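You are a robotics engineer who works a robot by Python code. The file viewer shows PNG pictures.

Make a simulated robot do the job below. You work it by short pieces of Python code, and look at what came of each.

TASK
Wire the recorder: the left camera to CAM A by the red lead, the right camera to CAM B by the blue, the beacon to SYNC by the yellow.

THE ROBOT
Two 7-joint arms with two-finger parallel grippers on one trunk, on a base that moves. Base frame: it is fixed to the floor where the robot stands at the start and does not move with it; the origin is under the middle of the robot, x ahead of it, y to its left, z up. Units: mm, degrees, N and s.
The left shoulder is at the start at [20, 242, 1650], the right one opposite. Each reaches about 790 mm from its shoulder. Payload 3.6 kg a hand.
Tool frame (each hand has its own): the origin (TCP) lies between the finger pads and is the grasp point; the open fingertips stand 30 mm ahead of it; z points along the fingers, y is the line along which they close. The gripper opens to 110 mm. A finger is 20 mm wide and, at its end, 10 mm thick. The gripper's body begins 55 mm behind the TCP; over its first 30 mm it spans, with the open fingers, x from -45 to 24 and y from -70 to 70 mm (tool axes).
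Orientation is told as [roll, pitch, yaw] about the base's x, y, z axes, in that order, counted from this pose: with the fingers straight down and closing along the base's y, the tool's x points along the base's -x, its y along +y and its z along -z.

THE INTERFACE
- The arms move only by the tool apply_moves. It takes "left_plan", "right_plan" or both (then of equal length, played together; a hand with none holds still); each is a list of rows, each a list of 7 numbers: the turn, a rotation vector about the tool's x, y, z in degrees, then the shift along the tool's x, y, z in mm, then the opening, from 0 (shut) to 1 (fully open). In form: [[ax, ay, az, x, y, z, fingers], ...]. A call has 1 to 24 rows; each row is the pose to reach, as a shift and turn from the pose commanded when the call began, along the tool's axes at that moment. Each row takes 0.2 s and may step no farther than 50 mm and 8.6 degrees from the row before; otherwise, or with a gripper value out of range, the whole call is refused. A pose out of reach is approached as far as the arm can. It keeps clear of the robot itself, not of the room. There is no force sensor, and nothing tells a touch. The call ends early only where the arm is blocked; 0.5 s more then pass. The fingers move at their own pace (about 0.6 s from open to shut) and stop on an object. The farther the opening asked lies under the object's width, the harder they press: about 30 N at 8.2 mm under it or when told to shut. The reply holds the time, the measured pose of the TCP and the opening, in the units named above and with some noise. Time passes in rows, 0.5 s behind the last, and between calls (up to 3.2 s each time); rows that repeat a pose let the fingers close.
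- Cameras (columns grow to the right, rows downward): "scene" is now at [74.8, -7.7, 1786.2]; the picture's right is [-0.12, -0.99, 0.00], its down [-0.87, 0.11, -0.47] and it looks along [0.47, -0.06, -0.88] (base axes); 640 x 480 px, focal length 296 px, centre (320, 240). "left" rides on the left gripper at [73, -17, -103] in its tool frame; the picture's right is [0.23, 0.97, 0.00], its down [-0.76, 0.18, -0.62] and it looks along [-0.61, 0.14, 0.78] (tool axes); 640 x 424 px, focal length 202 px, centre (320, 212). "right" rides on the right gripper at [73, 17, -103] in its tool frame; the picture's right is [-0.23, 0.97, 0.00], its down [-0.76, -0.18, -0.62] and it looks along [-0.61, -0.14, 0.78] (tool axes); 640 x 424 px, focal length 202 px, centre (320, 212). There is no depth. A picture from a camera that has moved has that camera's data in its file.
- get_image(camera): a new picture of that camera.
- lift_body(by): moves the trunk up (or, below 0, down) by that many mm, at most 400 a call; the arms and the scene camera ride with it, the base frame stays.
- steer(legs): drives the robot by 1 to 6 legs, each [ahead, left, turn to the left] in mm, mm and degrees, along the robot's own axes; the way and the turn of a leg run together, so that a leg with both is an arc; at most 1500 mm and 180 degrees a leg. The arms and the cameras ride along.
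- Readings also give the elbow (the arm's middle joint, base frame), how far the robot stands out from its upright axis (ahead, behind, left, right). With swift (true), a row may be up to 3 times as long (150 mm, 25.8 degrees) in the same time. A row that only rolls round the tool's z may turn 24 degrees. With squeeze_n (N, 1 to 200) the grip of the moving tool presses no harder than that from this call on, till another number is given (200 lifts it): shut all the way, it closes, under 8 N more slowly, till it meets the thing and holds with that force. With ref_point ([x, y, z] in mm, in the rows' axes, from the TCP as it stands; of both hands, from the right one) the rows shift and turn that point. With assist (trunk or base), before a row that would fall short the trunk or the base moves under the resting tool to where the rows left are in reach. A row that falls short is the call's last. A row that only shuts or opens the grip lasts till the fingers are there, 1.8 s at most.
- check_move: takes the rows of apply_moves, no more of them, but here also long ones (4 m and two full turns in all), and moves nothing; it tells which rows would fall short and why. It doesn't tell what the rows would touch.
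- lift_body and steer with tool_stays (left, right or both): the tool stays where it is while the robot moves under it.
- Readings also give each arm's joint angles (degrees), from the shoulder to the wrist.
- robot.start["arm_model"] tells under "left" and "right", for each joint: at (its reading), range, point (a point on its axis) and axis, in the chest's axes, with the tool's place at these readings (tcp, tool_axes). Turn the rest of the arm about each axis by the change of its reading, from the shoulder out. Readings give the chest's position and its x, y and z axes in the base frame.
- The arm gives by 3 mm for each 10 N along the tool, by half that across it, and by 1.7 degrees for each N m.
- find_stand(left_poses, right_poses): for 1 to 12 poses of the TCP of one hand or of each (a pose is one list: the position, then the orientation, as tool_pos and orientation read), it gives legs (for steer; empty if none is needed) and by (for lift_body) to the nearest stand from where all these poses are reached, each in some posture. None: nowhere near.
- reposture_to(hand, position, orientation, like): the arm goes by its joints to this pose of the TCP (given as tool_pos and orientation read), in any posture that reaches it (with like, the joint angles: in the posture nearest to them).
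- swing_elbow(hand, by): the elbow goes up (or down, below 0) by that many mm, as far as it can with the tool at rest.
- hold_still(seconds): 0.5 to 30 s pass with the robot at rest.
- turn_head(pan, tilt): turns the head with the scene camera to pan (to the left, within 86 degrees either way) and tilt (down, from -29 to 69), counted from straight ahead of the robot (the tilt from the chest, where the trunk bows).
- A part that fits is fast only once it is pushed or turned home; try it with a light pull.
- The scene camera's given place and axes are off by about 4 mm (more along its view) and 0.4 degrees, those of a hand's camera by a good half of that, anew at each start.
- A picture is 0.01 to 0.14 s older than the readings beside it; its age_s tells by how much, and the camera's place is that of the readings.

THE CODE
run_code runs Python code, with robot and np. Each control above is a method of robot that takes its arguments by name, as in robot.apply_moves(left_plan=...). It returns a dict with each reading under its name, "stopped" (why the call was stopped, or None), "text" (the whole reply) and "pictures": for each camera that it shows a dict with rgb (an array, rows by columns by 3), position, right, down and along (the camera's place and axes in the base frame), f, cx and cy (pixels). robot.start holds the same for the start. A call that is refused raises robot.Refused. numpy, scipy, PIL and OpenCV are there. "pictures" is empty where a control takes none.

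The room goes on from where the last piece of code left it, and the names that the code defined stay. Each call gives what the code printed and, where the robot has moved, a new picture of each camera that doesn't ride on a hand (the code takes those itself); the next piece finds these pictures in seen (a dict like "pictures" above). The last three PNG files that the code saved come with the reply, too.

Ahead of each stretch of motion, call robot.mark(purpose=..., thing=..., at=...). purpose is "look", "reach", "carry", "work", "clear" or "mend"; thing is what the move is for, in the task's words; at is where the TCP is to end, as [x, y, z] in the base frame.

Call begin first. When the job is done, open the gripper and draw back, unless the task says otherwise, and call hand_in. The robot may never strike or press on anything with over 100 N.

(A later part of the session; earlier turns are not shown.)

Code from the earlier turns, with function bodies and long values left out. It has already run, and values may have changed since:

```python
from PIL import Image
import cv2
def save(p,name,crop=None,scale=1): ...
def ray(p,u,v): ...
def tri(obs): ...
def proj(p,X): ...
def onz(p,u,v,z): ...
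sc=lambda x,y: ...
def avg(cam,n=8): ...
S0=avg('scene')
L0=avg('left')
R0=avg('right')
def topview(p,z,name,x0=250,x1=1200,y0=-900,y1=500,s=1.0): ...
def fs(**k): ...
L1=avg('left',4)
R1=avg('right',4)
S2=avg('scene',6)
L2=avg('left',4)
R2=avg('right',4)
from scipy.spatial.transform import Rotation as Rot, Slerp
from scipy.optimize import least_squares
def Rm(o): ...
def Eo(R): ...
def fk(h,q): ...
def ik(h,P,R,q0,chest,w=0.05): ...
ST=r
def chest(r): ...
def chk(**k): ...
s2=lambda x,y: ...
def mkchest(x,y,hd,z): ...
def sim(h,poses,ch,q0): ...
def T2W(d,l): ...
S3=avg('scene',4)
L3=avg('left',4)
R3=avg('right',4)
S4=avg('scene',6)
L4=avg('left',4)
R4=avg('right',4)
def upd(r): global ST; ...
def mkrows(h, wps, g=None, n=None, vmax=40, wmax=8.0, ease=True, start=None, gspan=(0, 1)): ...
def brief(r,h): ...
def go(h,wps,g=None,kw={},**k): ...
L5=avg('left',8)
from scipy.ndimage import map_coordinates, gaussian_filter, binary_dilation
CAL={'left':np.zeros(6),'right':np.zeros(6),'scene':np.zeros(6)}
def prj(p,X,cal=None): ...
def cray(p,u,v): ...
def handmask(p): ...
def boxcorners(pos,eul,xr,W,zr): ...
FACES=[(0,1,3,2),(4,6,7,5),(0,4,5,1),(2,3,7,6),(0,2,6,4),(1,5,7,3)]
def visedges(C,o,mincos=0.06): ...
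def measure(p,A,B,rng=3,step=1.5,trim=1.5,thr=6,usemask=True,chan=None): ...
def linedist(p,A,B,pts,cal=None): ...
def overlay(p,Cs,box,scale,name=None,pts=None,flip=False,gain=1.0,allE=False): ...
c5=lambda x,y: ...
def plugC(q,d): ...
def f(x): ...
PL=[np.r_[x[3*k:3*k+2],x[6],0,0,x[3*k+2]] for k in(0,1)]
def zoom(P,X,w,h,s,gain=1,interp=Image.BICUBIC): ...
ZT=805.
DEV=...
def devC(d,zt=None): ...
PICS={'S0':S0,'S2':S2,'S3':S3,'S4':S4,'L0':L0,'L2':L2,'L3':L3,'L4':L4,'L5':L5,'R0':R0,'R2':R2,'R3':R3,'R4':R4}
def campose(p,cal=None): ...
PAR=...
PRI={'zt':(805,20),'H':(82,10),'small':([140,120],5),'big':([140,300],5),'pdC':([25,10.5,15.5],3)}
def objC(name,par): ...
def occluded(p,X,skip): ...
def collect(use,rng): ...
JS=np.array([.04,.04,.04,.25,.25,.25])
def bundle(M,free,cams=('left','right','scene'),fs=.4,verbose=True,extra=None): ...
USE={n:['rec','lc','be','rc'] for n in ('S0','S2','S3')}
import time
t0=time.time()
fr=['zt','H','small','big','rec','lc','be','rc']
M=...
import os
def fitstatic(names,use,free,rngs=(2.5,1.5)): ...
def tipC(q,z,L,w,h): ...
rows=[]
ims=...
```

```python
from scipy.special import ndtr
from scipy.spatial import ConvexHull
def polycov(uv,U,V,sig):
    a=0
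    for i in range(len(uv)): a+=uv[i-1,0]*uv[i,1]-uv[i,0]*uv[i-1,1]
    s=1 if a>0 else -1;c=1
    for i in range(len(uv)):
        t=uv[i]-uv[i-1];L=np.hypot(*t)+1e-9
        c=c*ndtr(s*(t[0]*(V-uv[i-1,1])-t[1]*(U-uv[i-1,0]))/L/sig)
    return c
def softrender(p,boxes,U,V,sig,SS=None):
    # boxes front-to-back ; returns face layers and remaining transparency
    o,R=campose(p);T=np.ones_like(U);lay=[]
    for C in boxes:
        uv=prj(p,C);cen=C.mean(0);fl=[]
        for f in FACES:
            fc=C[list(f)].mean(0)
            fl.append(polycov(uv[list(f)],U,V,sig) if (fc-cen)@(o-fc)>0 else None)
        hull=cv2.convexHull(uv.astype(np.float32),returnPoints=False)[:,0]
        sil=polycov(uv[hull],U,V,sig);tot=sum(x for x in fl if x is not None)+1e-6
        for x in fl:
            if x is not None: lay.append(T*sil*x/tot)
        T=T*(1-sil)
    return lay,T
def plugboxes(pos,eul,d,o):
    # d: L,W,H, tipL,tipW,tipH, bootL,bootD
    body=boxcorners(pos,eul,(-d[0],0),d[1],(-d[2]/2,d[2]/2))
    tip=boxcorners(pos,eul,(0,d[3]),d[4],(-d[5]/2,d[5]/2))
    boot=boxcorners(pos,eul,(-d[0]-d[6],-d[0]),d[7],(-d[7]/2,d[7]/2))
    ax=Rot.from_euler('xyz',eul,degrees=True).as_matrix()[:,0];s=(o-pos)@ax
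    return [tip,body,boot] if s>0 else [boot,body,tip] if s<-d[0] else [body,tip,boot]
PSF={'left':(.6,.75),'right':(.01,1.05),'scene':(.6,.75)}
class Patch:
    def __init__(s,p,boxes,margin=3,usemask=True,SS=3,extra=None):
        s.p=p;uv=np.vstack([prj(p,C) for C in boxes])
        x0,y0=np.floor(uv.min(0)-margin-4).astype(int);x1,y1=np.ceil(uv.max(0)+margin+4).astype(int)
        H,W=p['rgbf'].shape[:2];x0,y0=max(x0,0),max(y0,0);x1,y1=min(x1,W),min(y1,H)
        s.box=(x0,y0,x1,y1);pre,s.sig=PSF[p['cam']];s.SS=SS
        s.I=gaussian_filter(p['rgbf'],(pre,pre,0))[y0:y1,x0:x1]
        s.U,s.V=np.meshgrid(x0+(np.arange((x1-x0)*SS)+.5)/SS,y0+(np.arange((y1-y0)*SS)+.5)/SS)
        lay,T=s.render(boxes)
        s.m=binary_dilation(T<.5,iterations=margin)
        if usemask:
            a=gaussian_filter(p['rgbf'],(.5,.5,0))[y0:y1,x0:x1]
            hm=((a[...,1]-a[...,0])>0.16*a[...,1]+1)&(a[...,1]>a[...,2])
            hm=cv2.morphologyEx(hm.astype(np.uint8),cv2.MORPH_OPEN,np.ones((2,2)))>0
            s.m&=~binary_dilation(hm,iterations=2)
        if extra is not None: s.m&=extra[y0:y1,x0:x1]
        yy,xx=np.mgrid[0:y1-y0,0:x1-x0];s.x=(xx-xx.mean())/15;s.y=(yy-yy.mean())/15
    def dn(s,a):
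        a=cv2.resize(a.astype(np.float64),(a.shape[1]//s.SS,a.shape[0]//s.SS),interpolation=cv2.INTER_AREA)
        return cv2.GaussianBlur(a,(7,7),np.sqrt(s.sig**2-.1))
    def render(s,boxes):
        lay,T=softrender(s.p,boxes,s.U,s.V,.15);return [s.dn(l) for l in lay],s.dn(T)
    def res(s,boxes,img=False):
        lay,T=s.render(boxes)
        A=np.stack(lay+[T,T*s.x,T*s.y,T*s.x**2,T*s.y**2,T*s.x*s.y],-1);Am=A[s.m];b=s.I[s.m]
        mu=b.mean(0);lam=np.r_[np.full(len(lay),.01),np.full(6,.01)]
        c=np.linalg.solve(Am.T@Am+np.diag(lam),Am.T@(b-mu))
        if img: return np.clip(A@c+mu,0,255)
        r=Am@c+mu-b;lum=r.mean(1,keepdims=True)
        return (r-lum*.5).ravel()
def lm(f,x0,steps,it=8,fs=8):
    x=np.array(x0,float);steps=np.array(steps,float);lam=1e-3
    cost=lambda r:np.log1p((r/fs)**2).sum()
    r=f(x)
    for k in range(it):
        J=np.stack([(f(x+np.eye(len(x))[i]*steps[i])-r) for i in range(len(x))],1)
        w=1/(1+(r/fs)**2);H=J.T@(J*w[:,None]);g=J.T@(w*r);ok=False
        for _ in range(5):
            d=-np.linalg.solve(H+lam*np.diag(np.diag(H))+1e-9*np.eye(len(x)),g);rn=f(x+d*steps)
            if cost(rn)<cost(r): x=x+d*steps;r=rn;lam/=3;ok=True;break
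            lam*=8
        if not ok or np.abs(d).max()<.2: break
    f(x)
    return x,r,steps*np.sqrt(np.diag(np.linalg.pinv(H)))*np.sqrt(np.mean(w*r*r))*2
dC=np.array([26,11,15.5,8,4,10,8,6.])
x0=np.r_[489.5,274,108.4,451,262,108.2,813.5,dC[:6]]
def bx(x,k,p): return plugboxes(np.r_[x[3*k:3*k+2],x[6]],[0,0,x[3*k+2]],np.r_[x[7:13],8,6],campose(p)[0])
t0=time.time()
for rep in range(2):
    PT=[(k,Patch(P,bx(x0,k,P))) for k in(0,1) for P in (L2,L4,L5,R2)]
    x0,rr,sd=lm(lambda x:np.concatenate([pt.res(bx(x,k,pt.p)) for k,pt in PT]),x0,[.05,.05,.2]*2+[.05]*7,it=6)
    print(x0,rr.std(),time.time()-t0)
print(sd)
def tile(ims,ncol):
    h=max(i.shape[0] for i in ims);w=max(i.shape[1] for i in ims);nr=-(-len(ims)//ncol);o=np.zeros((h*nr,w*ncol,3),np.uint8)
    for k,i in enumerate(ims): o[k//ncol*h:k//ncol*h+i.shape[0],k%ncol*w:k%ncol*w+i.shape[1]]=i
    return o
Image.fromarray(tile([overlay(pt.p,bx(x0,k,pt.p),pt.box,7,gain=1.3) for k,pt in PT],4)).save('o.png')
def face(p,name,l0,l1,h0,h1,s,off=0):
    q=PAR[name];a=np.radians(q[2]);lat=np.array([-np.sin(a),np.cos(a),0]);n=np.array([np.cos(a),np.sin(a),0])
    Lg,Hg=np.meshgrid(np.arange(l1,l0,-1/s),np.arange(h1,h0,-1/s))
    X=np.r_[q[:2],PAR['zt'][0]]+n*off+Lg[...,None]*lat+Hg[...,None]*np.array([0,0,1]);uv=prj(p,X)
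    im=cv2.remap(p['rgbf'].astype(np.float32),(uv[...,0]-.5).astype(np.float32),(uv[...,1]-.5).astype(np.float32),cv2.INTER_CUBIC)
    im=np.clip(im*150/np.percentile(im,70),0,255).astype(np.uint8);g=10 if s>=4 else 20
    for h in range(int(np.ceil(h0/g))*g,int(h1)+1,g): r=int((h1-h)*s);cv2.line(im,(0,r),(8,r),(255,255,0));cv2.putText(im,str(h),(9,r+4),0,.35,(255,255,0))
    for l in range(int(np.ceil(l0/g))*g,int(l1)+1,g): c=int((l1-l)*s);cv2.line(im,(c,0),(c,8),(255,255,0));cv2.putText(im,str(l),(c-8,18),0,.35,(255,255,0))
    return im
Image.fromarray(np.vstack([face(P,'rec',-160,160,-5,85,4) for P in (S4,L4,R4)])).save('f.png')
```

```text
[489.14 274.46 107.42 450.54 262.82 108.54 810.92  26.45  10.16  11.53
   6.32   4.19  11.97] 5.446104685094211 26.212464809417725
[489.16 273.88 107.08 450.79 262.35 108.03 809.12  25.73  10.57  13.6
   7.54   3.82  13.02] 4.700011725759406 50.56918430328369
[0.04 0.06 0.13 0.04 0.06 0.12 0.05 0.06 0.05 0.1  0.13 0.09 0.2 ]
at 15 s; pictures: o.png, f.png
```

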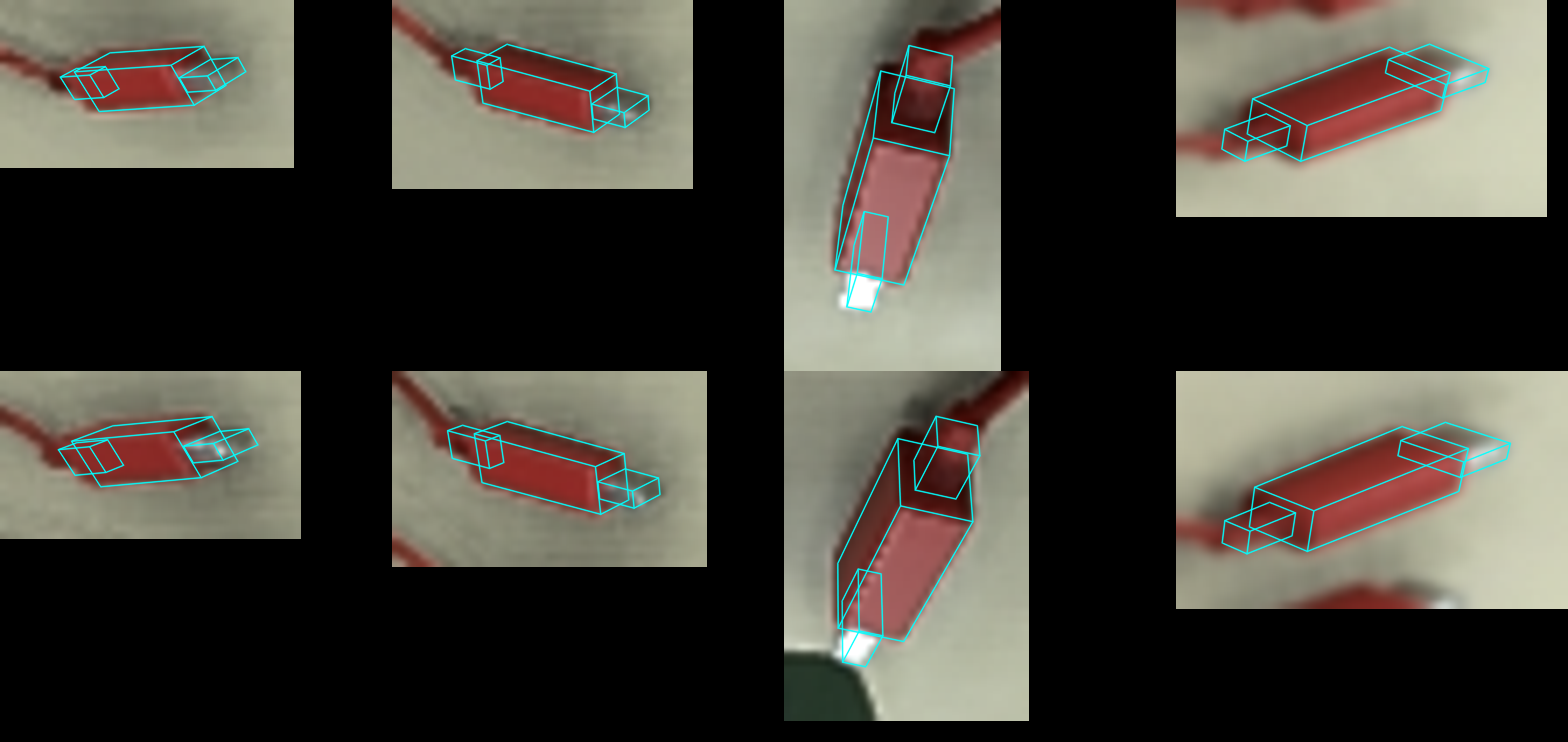

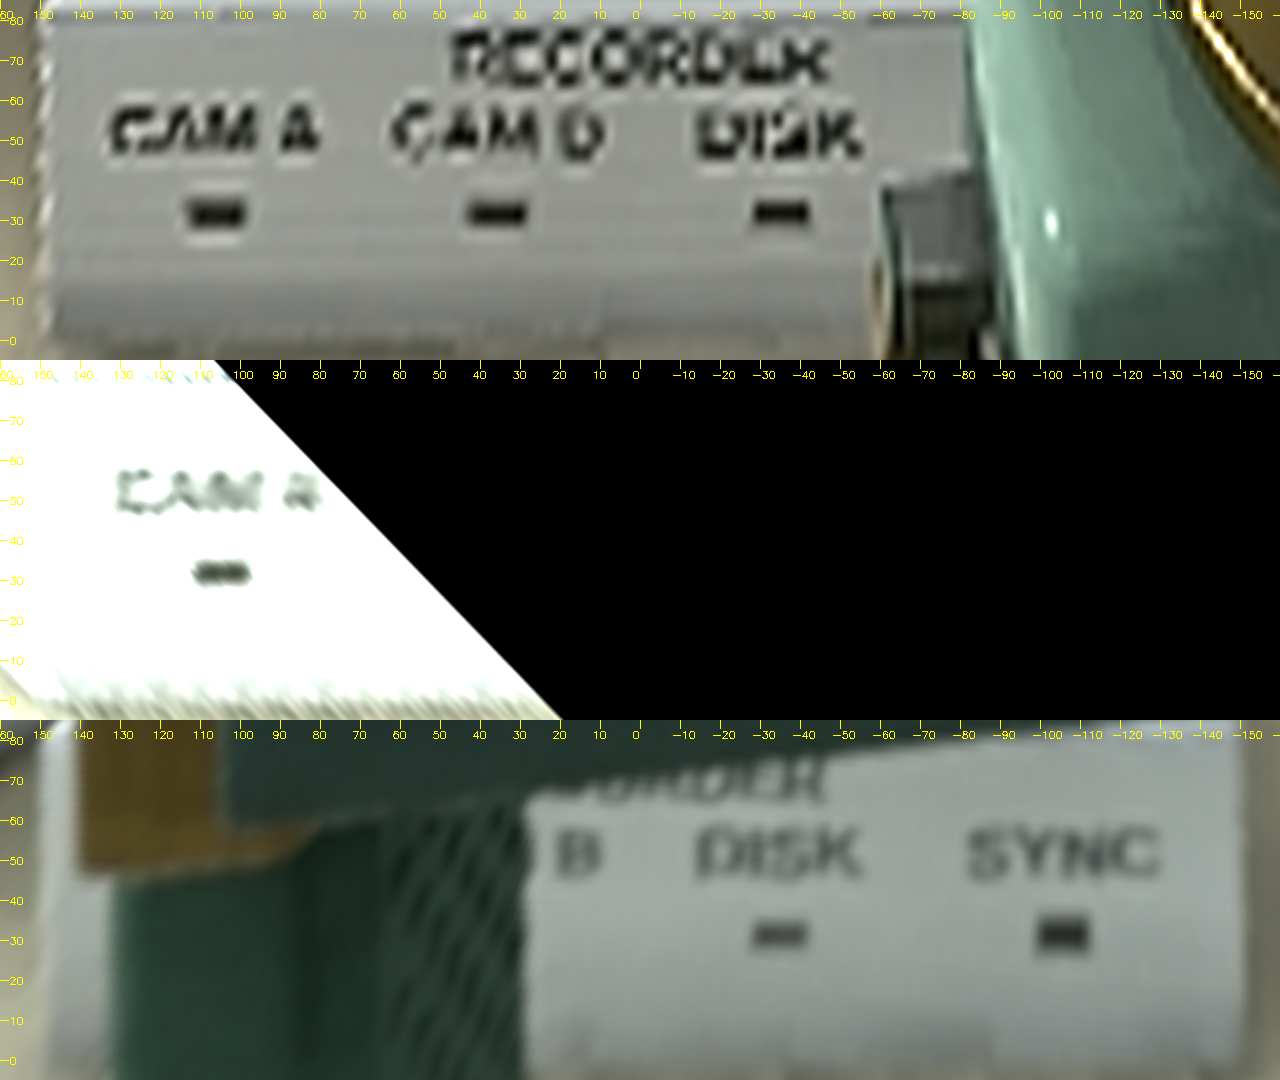

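```python
def toolpose(p):
    m=MOUNT[p['cam']];campose(p);Rt=p['Rg']@m[1].T;return p['position']-Rt@m[0],Rt
# nominal mounts from the start readings
MOUNT={}
for h,P in (('left',L0),('right',R0)):
    campose(P);Rt=Rm(robot.start[h+'_orientation']);MOUNT[h]=(Rt.T@(P['position']-robot.start[h+'_tool_pos']),Rt.T@P['Rg']);print(MOUNT[h])
print(toolpose(L5)[0],Eo(toolpose(L5)[1]),ST['left_tool_pos'],ST['left_orientation'])
def t2w(p,X): P,R=toolpose(p);return np.asarray(X,float)@R.T+P
def fingers(p,gap): return [t2w(p,boxcorners(np.array([0,s*(gap/2+5),0]),[0,0,0],(-10,10),10,(12,30))) for s in(-1,1)]
ims=[]
for P,g in ((L4,109.8),(L5,36)):
    for s in(0,1):
        F=fingers(P,g);c=prj(P,F[s].mean(0)).astype(int)
        ims.append(overlay(P,[F[s]],(c[0]-28,c[1]-28,c[0]+28,c[1]+28),10,gain=2.0));print(c-28)
Image.fromarray(tile(ims,2)).save('o.png')
ims=[zoom(P,[765,-298,810],44,36,12,1.4) for P in (R4,R3,S3)]+[zoom(P,[992,-350,810],44,36,12,1.4) for P in (S0,S2,S3)]
Image.fromarray(tile(ims,3)).save('f.png')
```

```text
(array([  72.1,  -16.3, -101.6]), array([[ 0.23, -0.76, -0.61],
       [ 0.97,  0.18,  0.14],
       [-0.  , -0.62,  0.78]]))
(array([  72.6,   16.5, -102.4]), array([[-0.23, -0.76, -0.61],
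       [ 0.97, -0.18, -0.14],
       [ 0.  , -0.62,  0.78]]))
[510.17 231.01 895.2 ] [  0.15 -20.15 107.29] [507.0, 230.2, 895.3] [0.1, -20.1, 107.3]
[201 144]
[365 177]
[256 155]
[318 167]
at 15 s; pictures: o.png, f.png
```

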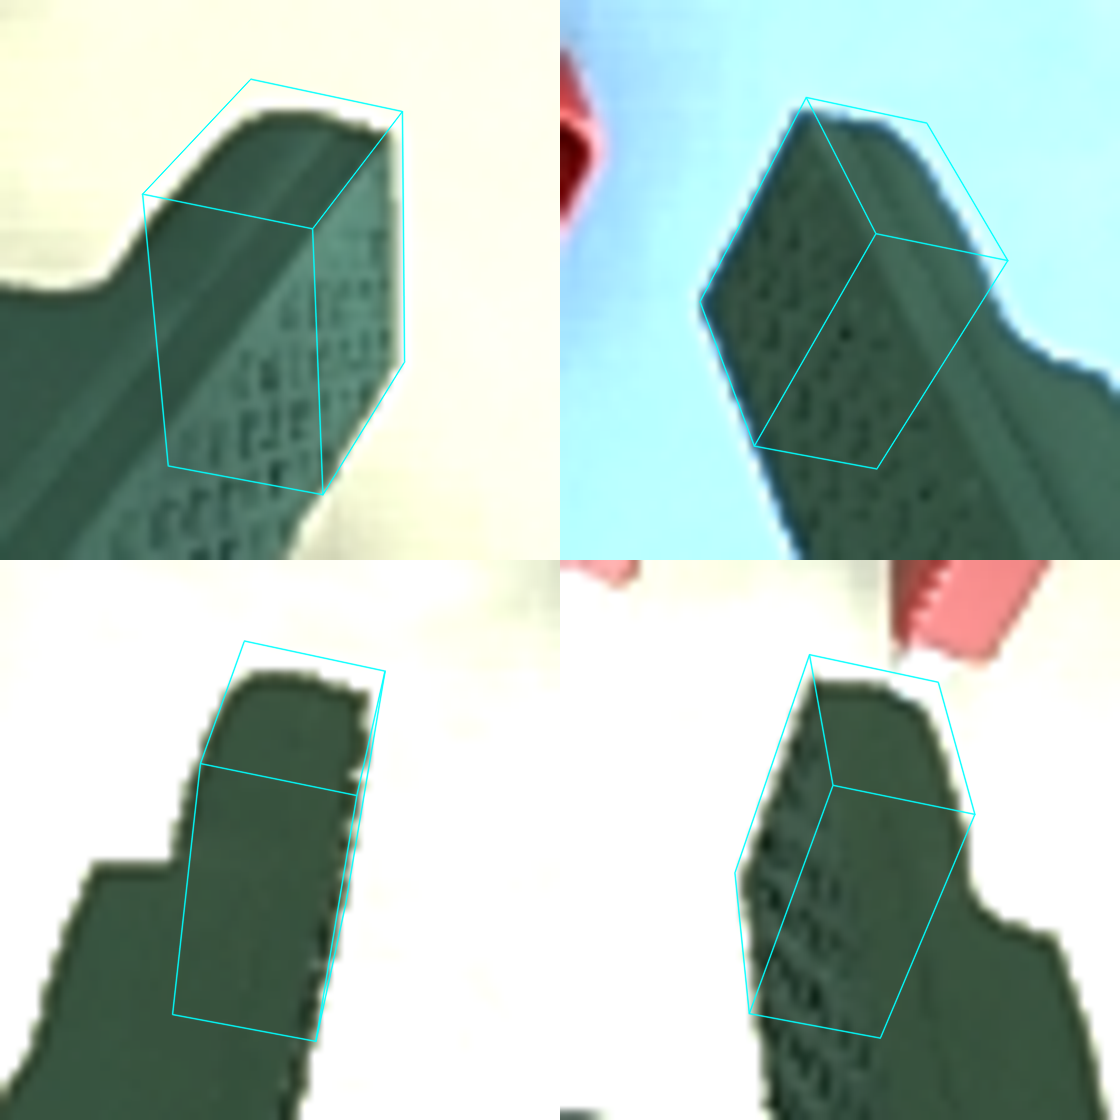

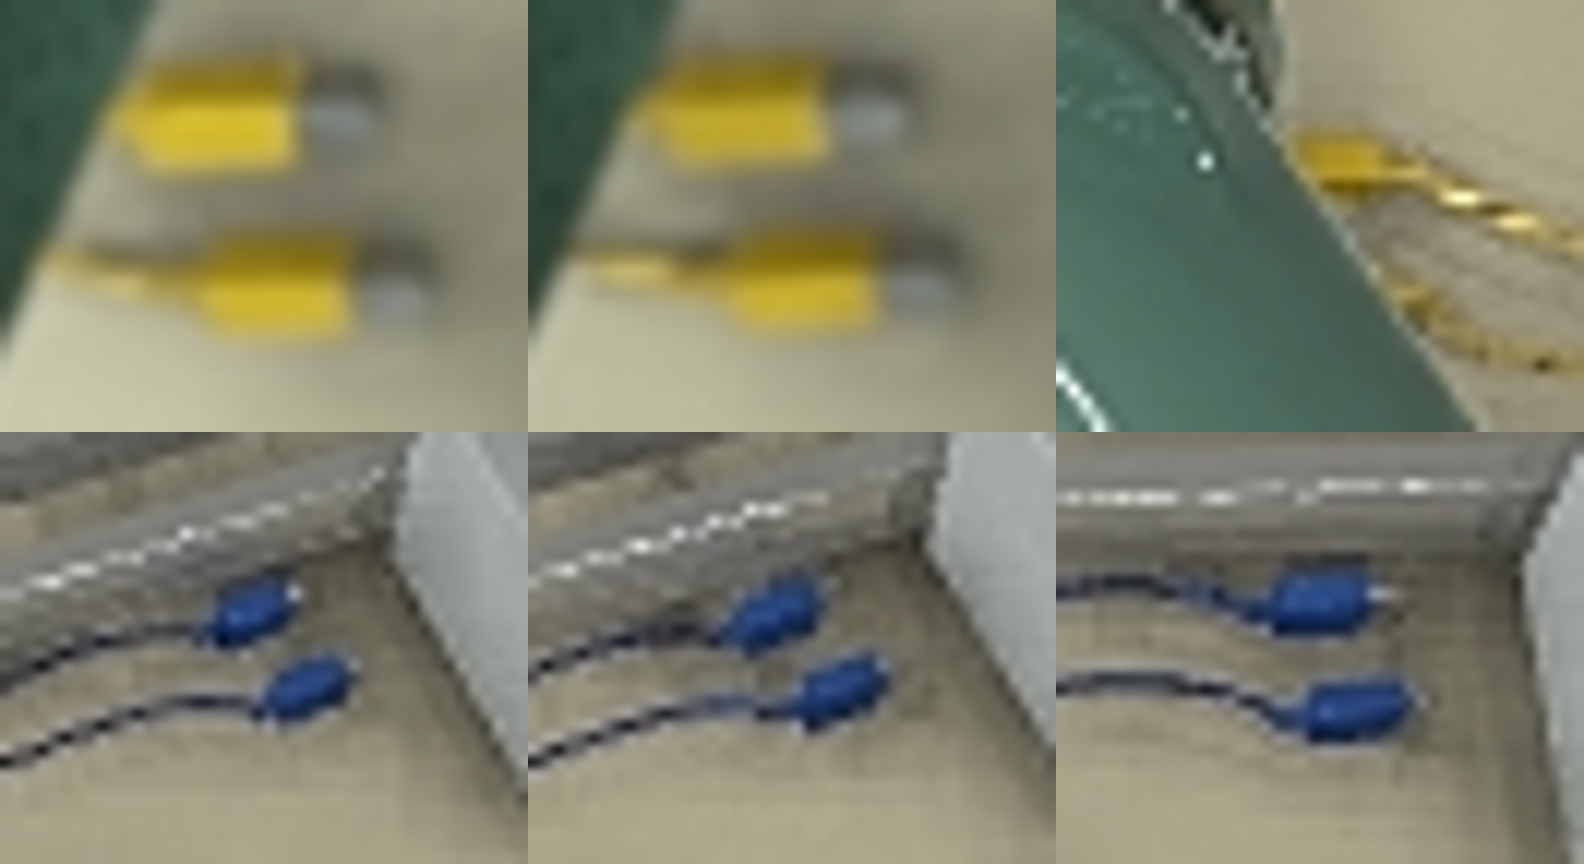

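```python
RD=[(L0,[365.4,544.3,1198.7],[0,0,0]),(L1,[365.8,545.3,1070.1],[0,.1,0]),(L2,[365.9,545.2,1069.7],[0,.1,0]),(L3,[333.5,434.0,1069.3],[0,0,20.3]),(L4,[334.2,435.4,1069.4],[-.1,.1,20.1]),(L5,[507.0,230.2,895.3],[.1,-20.1,107.3]),
(R0,[329.4,-116.6,1134.6],[0,0,0]),(R1,[327.6,-115.0,1005.9],[0,0,0]),(R2,[327.8,-115.0,1005.7],[0,0,0]),(R3,[526.1,-197.7,1006.0],[0,0,20.2]),(R4,[527.9,-197.1,1006.3],[.1,0,20.2])]
for P,t,o in RD:
    campose(P);Rt=Rm(o);Rt2=toolpose(P)[1];m=Rt2.T@(P['position']-t);nom=np.array([73,-17 if P['cam']=='left' else 17,-103])
    print(P['cam'],P['position'],m,'world diff',Rt2@(m-nom),Eo(Rt2))
print(robot.start['pictures'].keys())
```

```text
left [ 293.3  528.  1300.3] [  72.1  -16.3 -101.6] world diff [ 0.9  0.7 -1.4] [0. 0. 0.]
left [ 291.8  527.  1172.1] [  74.19  -18.36 -101.85] world diff [-1.2  -1.36 -1.15] [-0.02  0.11 -0.01]
left [ 291.9  527.  1171.7] [  74.19  -18.31 -101.84] world diff [-1.19 -1.31 -1.16] [-0.05  0.11 -0.01]
left [ 272.   392.9 1171.7] [  71.82  -17.5  -102.44] world diff [ 1.28 -0.06 -0.56] [-0.08 -0.05 20.18]
left [ 273.9  393.5 1170.9] [  71.1   -18.43 -101.48] world diff [ 2.28 -0.69 -1.52] [ 0.03  0.02 20.22]
left [556.5 137.9 965.7] [  72.29  -19.57 -101.57] world diff [ 2.11  1.87 -1.11] [  0.15 -20.15 107.29]
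right [ 256.8 -100.1 1237. ] [  72.6   16.5 -102.4] world diff [ 0.4 -0.5 -0.6] [0. 0. 0.]
right [ 257.   -98.6 1107. ] [  70.73   16.54 -100.98] world diff [ 2.26 -0.45 -2.02] [0.06 0.08 0.02]
right [ 257.2  -98.5 1106.8] [  70.71   16.62 -101.  ] world diff [ 2.29 -0.38 -2.  ] [0.05 0.07 0.03]
right [ 455.3 -206.5 1108.6] [  69.62   15.97 -102.54] world diff [ 3.53  0.2  -0.46] [-0.16  0.08 20.26]
right [ 456.3 -208.1 1108.3] [  70.98   14.39 -102.01] world diff [ 2.79 -1.75 -0.99] [-0.02 -0.   20.23]
dict_keys(['scene', 'right', 'left'])
at 15 s; pictures: none, as the robot has not moved
```

```python
MOUNT['left']=(np.array([73.,-17,-103]),MOUNT['left'][1]);MOUNT['right']=(np.array([73.,17,-103]),MOUNT['right'][1])
def prjtool(h,X,cal,f=None):
    P=L0 if h=='left' else R0
    m,R=MOUNT[h];o=m+R@cal[3:];R=R@cv2.Rodrigues(np.radians(cal[:3]))[0];d=(np.asarray(X,float)-o)@R
    return np.array([P['cx'],P['cy']])+P['f']*d[...,:2]/d[...,2:]
FO={'left':[(1,-54.9,201+38.8,144+13.2),(-1,-54.9,201+39.6,144+36.2),(1,54.9,365+24.1,177+11.0),(-1,54.9,365+14.0,177+29.9),(1,-18,256+36.9,155+13.2),(1,18,318+25.2,167+12.0),(-1,18,318+18.2,167+31.8)]}
def fres(h,cal,w,dz=0,dy=0): return np.concatenate([prjtool(h,[s*w,y+np.sign(y)*dy,30+dz],cal)-[u,v] for s,y,u,v in FO[h]])
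s=least_squares(lambda x:np.r_[fres('left',x[:6],x[6],0,x[7])/.3,x[:3]/.2,x[3:6]/3,x[7]/.5],np.r_[np.zeros(6),10,0]);print(s.x,s.fun[:14]*.3,L0['f'])
print(np.sqrt(np.diag(np.linalg.inv(s.jac.T@s.jac))))
print({n:PICS[n]['jit'] for n in PICS})
ims=[]
for s_ in(0,1):
    F=fingers(R4,110);c=prj(R4,F[s_].mean(0)).astype(int)
    ims.append(overlay(R4,[F[s_]],(c[0]-28,c[1]-28,c[0]+28,c[1]+28),10,gain=1.6));print(c-28)
Image.fromarray(tile(ims,2)).save('o.png')
```

```text
[-0.    0.02  0.11  3.04 -3.11 -2.72  9.3   0.73] [ 0.22 -0.02 -0.26  0.04 -0.12  0.24  0.23  0.12  0.12  0.03 -0.15 -0.34
 -0.02 -0.08] 202.4
[0.19 0.18 0.1  0.53 0.54 0.67 0.11 0.19]
{'S0': array([ 0.01, -0.02, -0.01, -0.02, -0.  , -0.02]), 'S2': array([ 0.  , -0.02,  0.03, -0.04,  0.03,  0.02]), 'S3': array([ 0.02,  0.01, -0.  ,  0.05, -0.1 , -0.09]), 'S4': array([-0.03,  0.03, -0.02,  0.01,  0.07,  0.09]), 'L0': array([ 0.06, -0.06,  0.02, -0.28, -0.23, -0.16]), 'L2': array([-0.04,  0.07, -0.01,  0.21,  0.14,  0.15]), 'L3': array([ 0.01,  0.07,  0.02,  0.32, -0.11,  0.3 ]), 'L4': array([ 0.  , -0.07, -0.  , -0.13, -0.05, -0.02]), 'L5': array([-0.03, -0.03, -0.03, -0.08,  0.21, -0.28]), 'R0': array([-0.01,  0.02,  0.03,  0.01,  0.08, -0.07]), 'R2': array([-0.01, -0.02,  0.02, -0.09,  0.09,  0.11]), 'R3': array([ 0.03,  0.01, -0.  , -0.3 , -0.3 ,  0.01]), 'R4': array([ 0.  , -0.01, -0.05,  0.42,  0.16, -0.05])}
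[210 171]
[374 138]
at 15 s; pictures: o.png
```

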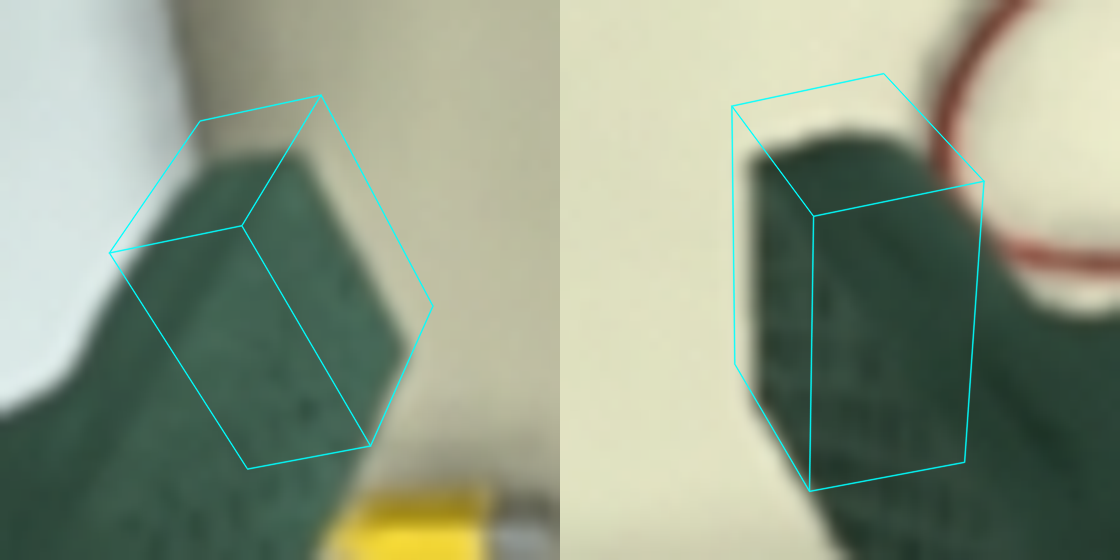

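```python
FO['right']=[(1,-55,210+30.0,171+14.8),(-1,-55,210+40.9,171+35.0),(1,55,374+19.0,138+15.5),(-1,55,374+19.4,138+39.8)]
def fextra(): return np.r_[fres('left',CAL['left'],9.3,0,.7)/.3,fres('right',CAL['right'],9.3,0,.7)/.5]
def bundle(M,free,cams=('left','right','scene'),fs=.4,verbose=True,extra=fextra,nfev=12):
    pns=sorted({m[0] for m in M});obs=sorted({m[1] for m in M})
    blocks=[('par',k,len(PAR[k])) for k in free]+[('cal',c,6) for c in cams]+[('jit',n,6) for n in pns]
    x0=np.concatenate([PAR[k] if t=='par' else CAL[k] if t=='cal' else PICS[k].get('jit',np.zeros(6)) for t,k,n in blocks])
    pi=np.array([pns.index(m[0]) for m in M]);oi=np.array([obs.index(m[1]) for m in M]);ii=np.array([m[2] for m in M]);jj=np.array([m[3] for m in M])
    ei=np.concatenate([np.full(len(m[6]),k) for k,m in enumerate(M)]);ww=np.array([m[7] for m in M])[ei]
    hp=np.vstack([np.c_[m[6]-[PICS[m[0]]['cx'],PICS[m[0]]['cy']],np.full(len(m[6]),PICS[m[0]]['f'])] for m in M])
    def f(x,det=False):
        i=0
        for t,k,n in blocks:
            v=x[i:i+n].copy();i+=n
            if t=='par': PAR[k]=v
            elif t=='cal': CAL[k]=v
            else: PICS[k]['jit']=v
        Cs=np.array([objC(ob,PAR) for ob in obs]);cp=[campose(PICS[n]) for n in pns]
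        O=np.array([c[0] for c in cp])[pi];R=np.array([c[1] for c in cp])[pi]
        n=np.einsum('ij,ijk->ik',np.cross(Cs[oi,ii]-O,Cs[oi,jj]-O),R);n/=np.hypot(n[:,0],n[:,1])[:,None]
        d=(hp*n[ei]).sum(1)
        if det: return d
        res=[ww*np.sign(d)*np.sqrt(np.log1p((d/fs)**2))*fs/.3]
        for t,k,n in blocks:
            if t=='par' and k in PRI: res.append((PAR[k]-PRI[k][0])/PRI[k][1])
            if t=='cal': res.append(CAL[k]/(np.array([.4]*3+[4,4,6]) if k=='scene' else np.array([.25]*3+[3,3,3])))
            if t=='jit': res.append(PICS[k]['jit']/JS)
        if extra: res.append(extra())
        return np.concatenate(res)
    x=x0;r=f(x);lam=1e-5
    for it in range(nfev):
        J=np.stack([(f(x+np.eye(len(x))[i]*1e-3)-r)/1e-3 for i in range(len(x))],1);H=J.T@J;g=J.T@r;ok=False
        for _ in range(6):
            d=-np.linalg.solve(H+lam*np.diag(np.diag(H))+1e-9*np.eye(len(x)),g);rn=f(x+d)
            if rn@rn<r@r: ok=True;gain=r@r-rn@rn;x=x+d;r=rn;lam/=5;break
            lam*=10
        if not ok or gain<.2: break
    d=f(x,True);sd=np.sqrt(np.diag(np.linalg.pinv(H)));i=0
    if verbose:
        for t,k,n in blocks:
            if t!='jit' or verbose>1: print(k,x[i:i+n],'+-',sd[i:i+n])
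            i+=n
        print('cost',r@r,{pn:round(float(np.median(np.abs(d[pi[ei]==k]))),2) for k,pn in enumerate(pns)})
t0=time.time()
M=collect(USE,2.5);print(time.time()-t0)
JS=np.array([.07,.07,.07,.7,.7,.7])
bundle(M,fr,verbose=2);print(time.time()-t0)
# flow test between near-equal poses
for A,B in ((L1,L2),(L3,L4)):
    ga=cv2.cvtColor(A['rgb'],cv2.COLOR_RGB2GRAY);gb=cv2.cvtColor(B['rgb'],cv2.COLOR_RGB2GRAY)
    for X in ([489,274,809],[451,262,809],[634,109,888],[640,65,858]):
        a=prj(A,X,CAL['left']);b=prj(B,X,CAL['left'])
        if a[0]<6: continue
        q,st,e=cv2.calcOpticalFlowPyrLK(ga,gb,np.float32([a-.5]),None,winSize=(15,15),maxLevel=1)
        print('pred',b-a,'meas',q[0]+.5-a)
```

```text
1.7619688510894775
zt [803.81] +- [0.52]
H [81.82] +- [0.15]
small [147.04 118.55] +- [0.17 0.16]
big [146.57 300.06] +- [0.26 0.34]
rec [666.06 -37.98  12.64] +- [0.52 0.41 0.08]
lc [586.17 333.48 -20.88] +- [0.45 0.37 0.09]
be [ 519.57 -398.2     0.35] +- [0.65 0.6  0.11]
rc [ 908.17 -493.55   10.9 ] +- [1.09 0.96 0.28]
left [ 0.12 -0.02  0.08  3.16 -2.85 -2.42] +- [0.08 0.06 0.05 0.19 0.23 0.27]
right [ 0.19  0.11  0.01  2.98 -1.6   1.23] +- [0.08 0.05 0.06 0.24 0.28 0.41]
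scene [-0.    0.21 -0.01 -0.44  2.24  1.79] +- [0.08 0.07 0.06 1.12 1.28 0.79]
L0 [ 0.04 -0.04 -0.01 -0.65 -0.49 -0.31] +- [0.06 0.05 0.05 0.5  0.57 0.59]
L2 [-0.04  0.07 -0.01  0.28  0.13  0.31] +- [0.06 0.05 0.05 0.54 0.53 0.57]
L3 [ 0.02  0.04  0.01  0.56 -0.28  0.86] +- [0.06 0.05 0.05 0.48 0.51 0.54]
L4 [ 0.01 -0.07 -0.01 -0.21 -0.14  0.28] +- [0.06 0.05 0.05 0.48 0.51 0.54]
L5 [ 0.01 -0.01 -0.   -0.25 -0.46 -0.37] +- [0.06 0.06 0.06 0.41 0.46 0.46]
R0 [ 0.    0.04  0.04  0.    0.16 -0.29] +- [0.06 0.05 0.05 0.57 0.56 0.48]
R2 [-0.02  0.02  0.02 -0.38  0.32  0.07] +- [0.06 0.05 0.06 0.54 0.55 0.57]
R3 [ 0.    0.01  0.   -0.3  -0.18 -0.55] +- [0.06 0.04 0.04 0.45 0.45 0.38]
R4 [ 0.01 -0.06 -0.05  1.    0.57 -0.66] +- [0.06 0.04 0.04 0.45 0.45 0.38]
S0 [ 0.   -0.02 -0.01 -0.08  0.09 -0.14] +- [0.05 0.04 0.04 0.63 0.62 0.51]
S2 [ 0.01 -0.02  0.03 -0.12  0.28  0.23] +- [0.05 0.04 0.04 0.62 0.6  0.48]
S3 [ 0.    0.01 -0.    0.11 -0.27 -0.38] +- [0.05 0.04 0.04 0.61 0.61 0.49]
S4 [-0.01  0.05 -0.02  0.08 -0.03  0.32] +- [0.05 0.05 0.04 0.61 0.6  0.47]
cost 1267.9040129163536 {'L0': 0.33, 'L2': 0.24, 'L3': 0.17, 'L4': 0.2, 'L5': 0.09, 'R0': 0.2, 'R2': 0.22, 'R3': 0.22, 'R4': 0.24, 'S0': 0.23, 'S2': 0.22, 'S3': 0.22, 'S4': 0.25}
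2.609088182449341
pred [-0.    0.01] meas [-0.53 -0.05]
pred [-0.01 -0.01] meas [-0.23  0.  ]
pred [-0.06  0.02] meas [-0.98 -0.66]
pred [-0.04  0.  ] meas [ 0.15 -0.02]
pred [-0.9  -0.76] meas [ 0.34 -0.8 ]
pred [-0.95 -0.97] meas [ 0.3  -0.82]
pred [-2.44 -0.58] meas [-0.03 -0.59]
pred [-2.55 -0.7 ] meas [-0.51 -0.7 ]
at 15 s; pictures: none, as the robot has not moved
```

```python
def polycov(uv,U,V,sig):
    a=0
    for i in range(len(uv)): a+=uv[i-1,0]*uv[i,1]-uv[i,0]*uv[i-1,1]
    s=1 if a>0 else -1;c=1
    for i in range(len(uv)):
        t=uv[i]-uv[i-1];k=s/(np.hypot(*t)+1e-9)/(sig*3.0)
        c=c*np.clip((V[:,:1]-uv[i-1,1])*(t[0]*k)+.5-(U[:1]-uv[i-1,0])*(t[1]*k),0,1)
    return c
x0=np.r_[489.16,273.88,107.08,450.79,262.35,108.03,811,25.7,10.5,15,7.5,4.2,12,np.zeros(8)]
VP=(L2,L4,L5,R2)
def bx(x,k,p):
    B=plugboxes(np.r_[x[3*k:3*k+2],x[6]],[0,0,x[3*k+2]],np.r_[x[7:13],8,6],campose(p)[0])
    i=[q is p for q in VP].index(True);R=campose(p)[1]
    return [C+R[:,:2]@x[13+2*i:15+2*i] for C in B]
t0=time.time()
for rep in range(3):
    PT=[(k,Patch(P,bx(x0,k,P),SS=2)) for k in(0,1) for P in VP]
    x0,rr,sd=lm(lambda x:np.concatenate([pt.res(bx(x,k,pt.p)) for k,pt in PT]+[x[13:]*8]),x0,[.05,.05,.2]*2+[.05]*15,it=6)
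    print(x0,rr.std(),time.time()-t0)
print(sd)
Image.fromarray(tile([overlay(pt.p,bx(x0,k,pt.p),pt.box,8,gain=1.3) for k,pt in PT],4)).save('o.png')
```

```text
[490.76 274.05 106.8  452.61 262.58 107.45 808.05  26.07  10.5   12.74
   5.87   4.21  13.35  -2.53  -2.59   0.22  -2.3    1.49   1.13   3.72
   0.12] 6.177125281451188 8.759222745895386
[491.86 274.65 106.56 453.77 263.07 106.68 806.43  26.02  10.32  12.89
   5.99   4.22  13.51  -4.61  -3.39  -0.87  -3.16   2.63   2.02   3.87
  -0.83] 5.568212974389554 17.16402316093445
[492.28 276.46 106.59 453.89 264.72 106.46 804.44  25.93  10.71  13.41
   6.6    4.28  13.58  -8.17  -3.45  -3.5   -3.8    3.88   2.17   0.85
  -1.65] 4.544843786815588 24.997921466827393
[0.13 0.26 0.11 0.16 0.24 0.12 0.42 0.08 0.05 0.11 0.11 0.08 0.15 0.43
 0.21 0.4  0.18 0.12 0.29 0.43 0.28]
at 15 s; pictures: o.png
```

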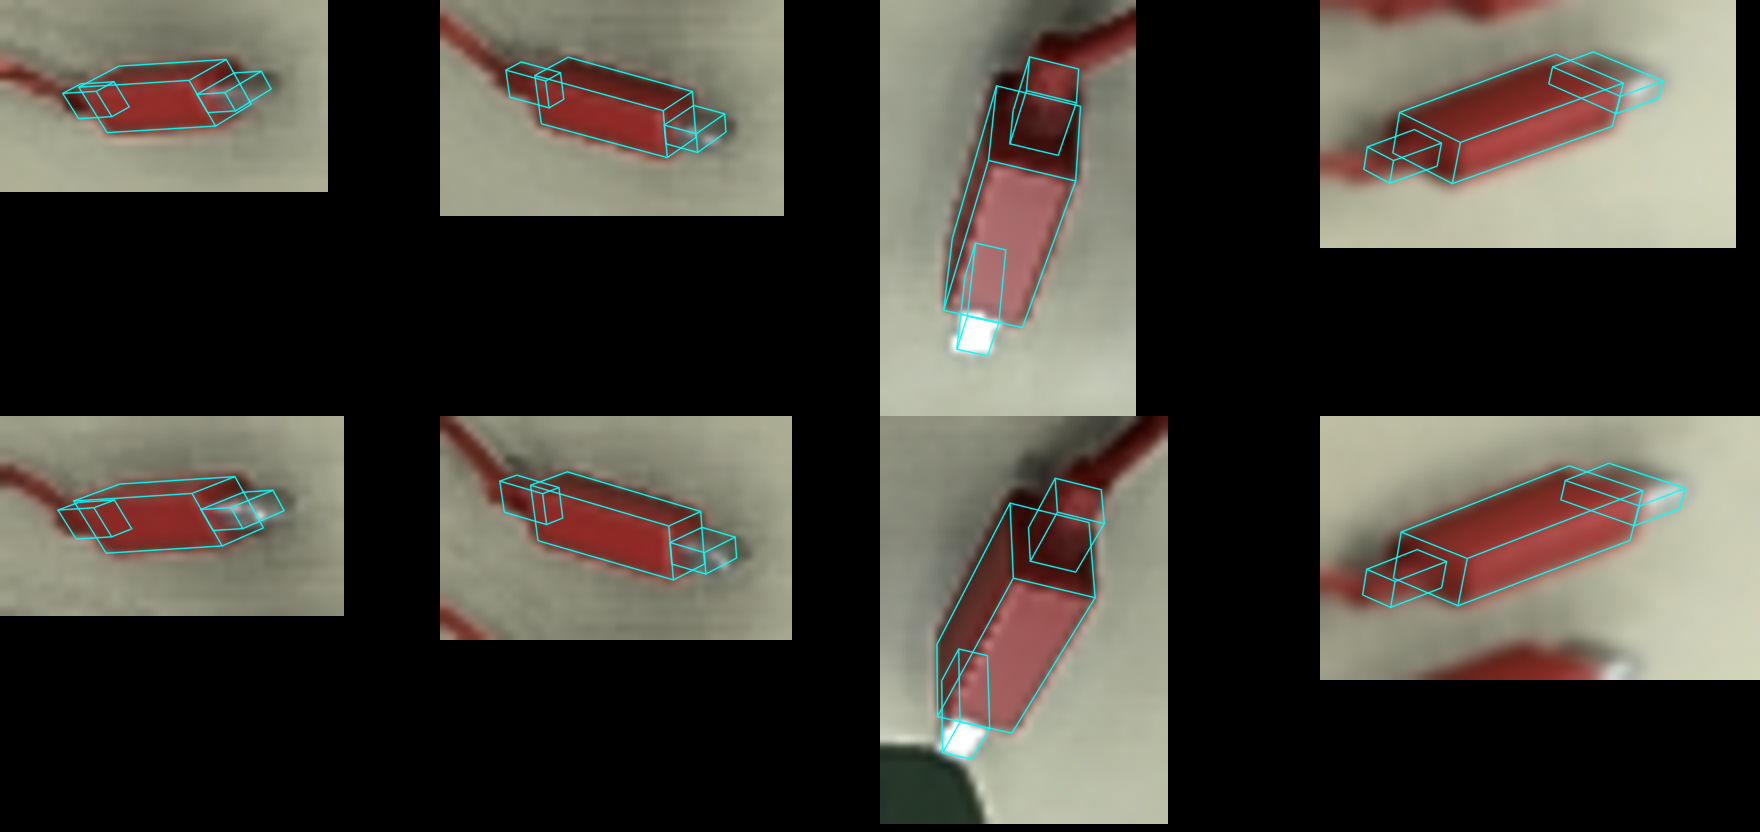

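```python
def lm(f,x0,steps,it=8,fs=8,prior=None):
    x=np.array(x0,float);steps=np.array(steps,float);lam=1e-3
    pr=prior if prior else (lambda x:np.zeros(0))
    F=lambda x:np.r_[f(x),pr(x)]
    r=F(x);n=len(r)-len(pr(x));K=fs*2.5   # K: weight of a one-sigma prior
    cost=lambda r:fs**2*np.log1p((r[:n]/fs)**2).sum()+K*K*(r[n:]**2).sum()
    for k in range(it):
        J=np.stack([(F(x+np.eye(len(x))[i]*steps[i])-r) for i in range(len(x))],1)
        w=np.r_[1/(1+(r[:n]/fs)**2),np.full(len(r)-n,K*K)];H=J.T@(J*w[:,None]);g=J.T@(w*r);ok=False
        for _ in range(5):
            d=-np.linalg.solve(H+lam*np.diag(np.diag(H))+1e-9*np.eye(len(x)),g)
            rn=F(x+d*steps)
            if cost(rn)<cost(r):
                r2=F(x+2*d*steps)
                if cost(r2)<cost(rn): rn=r2;d=2*d
                x=x+d*steps;r=rn;lam/=3;ok=True;break
            lam*=8
        if not ok or np.abs(d).max()<.1: break
    f(x)
    return x,r[:n],steps*np.sqrt(np.diag(np.linalg.pinv(H)))*K
LUMW=.25
def _res(s,boxes,img=False):
    lay,T=s.render(boxes)
    A=np.stack(lay+[T,T*s.x,T*s.y,T*s.x**2,T*s.y**2,T*s.x*s.y],-1);Am=A[s.m];b=s.I[s.m]
    mu=b.mean(0)
    c=np.linalg.solve(Am.T@Am+.01*np.eye(Am.shape[1]),Am.T@(b-mu))
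    if img: return np.clip(A@c+mu,0,255)
    r=Am@c+mu-b;lum=r.mean(1,keepdims=True)
    return (r-lum*(1-LUMW)).ravel()
Patch.res=_res
x0=np.r_[489.16,273.88,107.08,450.79,262.35,108.03,811.5,25.7,10.5,15.5,7.5,4.2,12,np.zeros(8)]
for rep in range(2):
    PT=[(k,Patch(P,bx(x0,k,P),SS=2)) for k in(0,1) for P in VP]
    x0,rr,sd=lm(lambda x:np.concatenate([pt.res(bx(x,k,pt.p)) for k,pt in PT]),x0,[.05,.05,.2]*2+[.05]*15,it=8,fs=5,prior=lambda x:x[13:]/np.array([.5]*4+[.2]*2+[.6]*2))
    print(x0,rr.std())
print(sd)
Image.fromarray(tile([overlay(pt.p,bx(x0,k,pt.p),pt.box,8,gain=1.3) for k,pt in PT],4)).save('o.png')
```

```text
[488.85 273.85 106.87 450.72 262.28 107.33 807.8   26.31  10.53  12.73
   6.22   4.38  13.43  -0.66  -0.65   0.35  -0.16  -0.15   0.28  -0.54
  -0.48] 2.661233920049764
[488.82 273.57 106.93 450.7  262.11 107.15 807.38  26.12  10.42  13.44
   9.2    4.69   8.9   -0.61  -0.55   0.31  -0.02  -0.15   0.11  -0.67
  -0.17] 2.9901190785445513
[0.19 0.25 0.32 0.2  0.23 0.3  0.28 0.15 0.13 0.24 0.41 0.28 0.58 0.35
 0.22 0.34 0.2  0.15 0.18 0.31 0.26]
at 15 s; pictures: o.png
```

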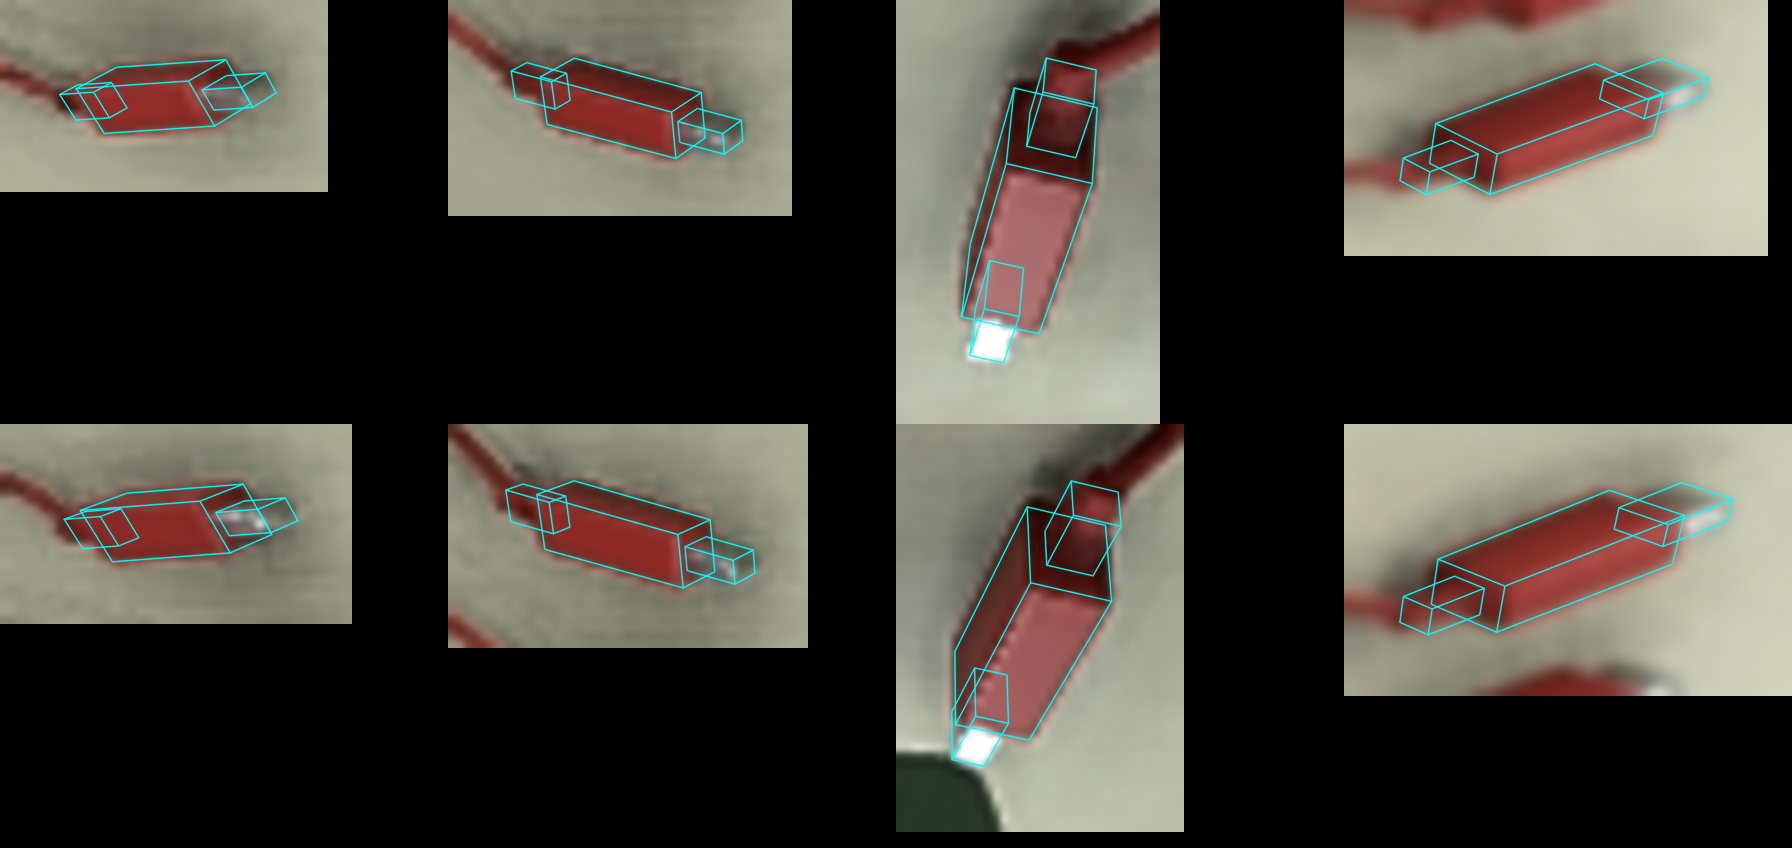

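```python
def redness(p): a=p['rgbf'];return np.clip((a[...,0]-a[...,1])/(a.sum(-1)/3+10)-.12,0,None)
def cordx(p,y,z,xa,xb):
    xs=np.arange(xa,xb,.25);uv=prj(p,np.c_[xs,np.full_like(xs,y),np.full_like(xs,z)])
    if uv.min()<2 or uv[:,0].max()>638: return np.nan
    w=map_coordinates(redness(p),[uv[:,1]-.5,uv[:,0]-.5],order=1);w=np.clip(w-.3*w.max(),0,None);return (w*xs).sum()/(w.sum()+1e-9)
for y,(xa,xb) in [(190,(448,475)),(170,(450,478)),(150,(455,480)),(190,(482,510)),(170,(484,512)),(150,(488,515))]:
    out=[]
    for z in (798,806): out.append([cordx(P,y,z,xa,xb) for P in (L5,L4,L3,L2,R2,R4,S4)])
    a,b=np.array(out);da=a[1:]-a[0];db=b[1:]-b[0]
    print(y,a,'z',798+8*da/(da-db))
save(L5,'l.png',(150,60,270,160),9)
save(S4,'s.png',(410,260,520,320),10)
```

```text
190 [459.07 460.99 460.97 460.15 461.55 459.62 460.29] z [800.11 800.04 799.41 799.81 798.71 799.31]
170 [463.68 465.53 465.5  464.71 466.04 464.2  464.54] z [800.05 800.   799.35 799.69 798.64 798.91]
150 [468.38 470.17 470.2  469.36 470.57 468.92 469.21] z [799.98 799.98 799.3  799.57 798.65 798.89]
190 [488.81 496.08 496.06 495.48 496.75 492.52 493.83] z [805.33 805.42 805.33 805.18 804.35 804.34]
170 [493.55 497.59 497.38 496.8  498.84 495.95 496.57] z [802.77 802.77 802.38 802.38 801.53 801.82]
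150 [499.94 502.04 502.04 500.82 502.93 501.28 501.53] z [800.87 800.92 799.75 800.3  799.71 799.91]
at 15 s; pictures: l.png, s.png
```

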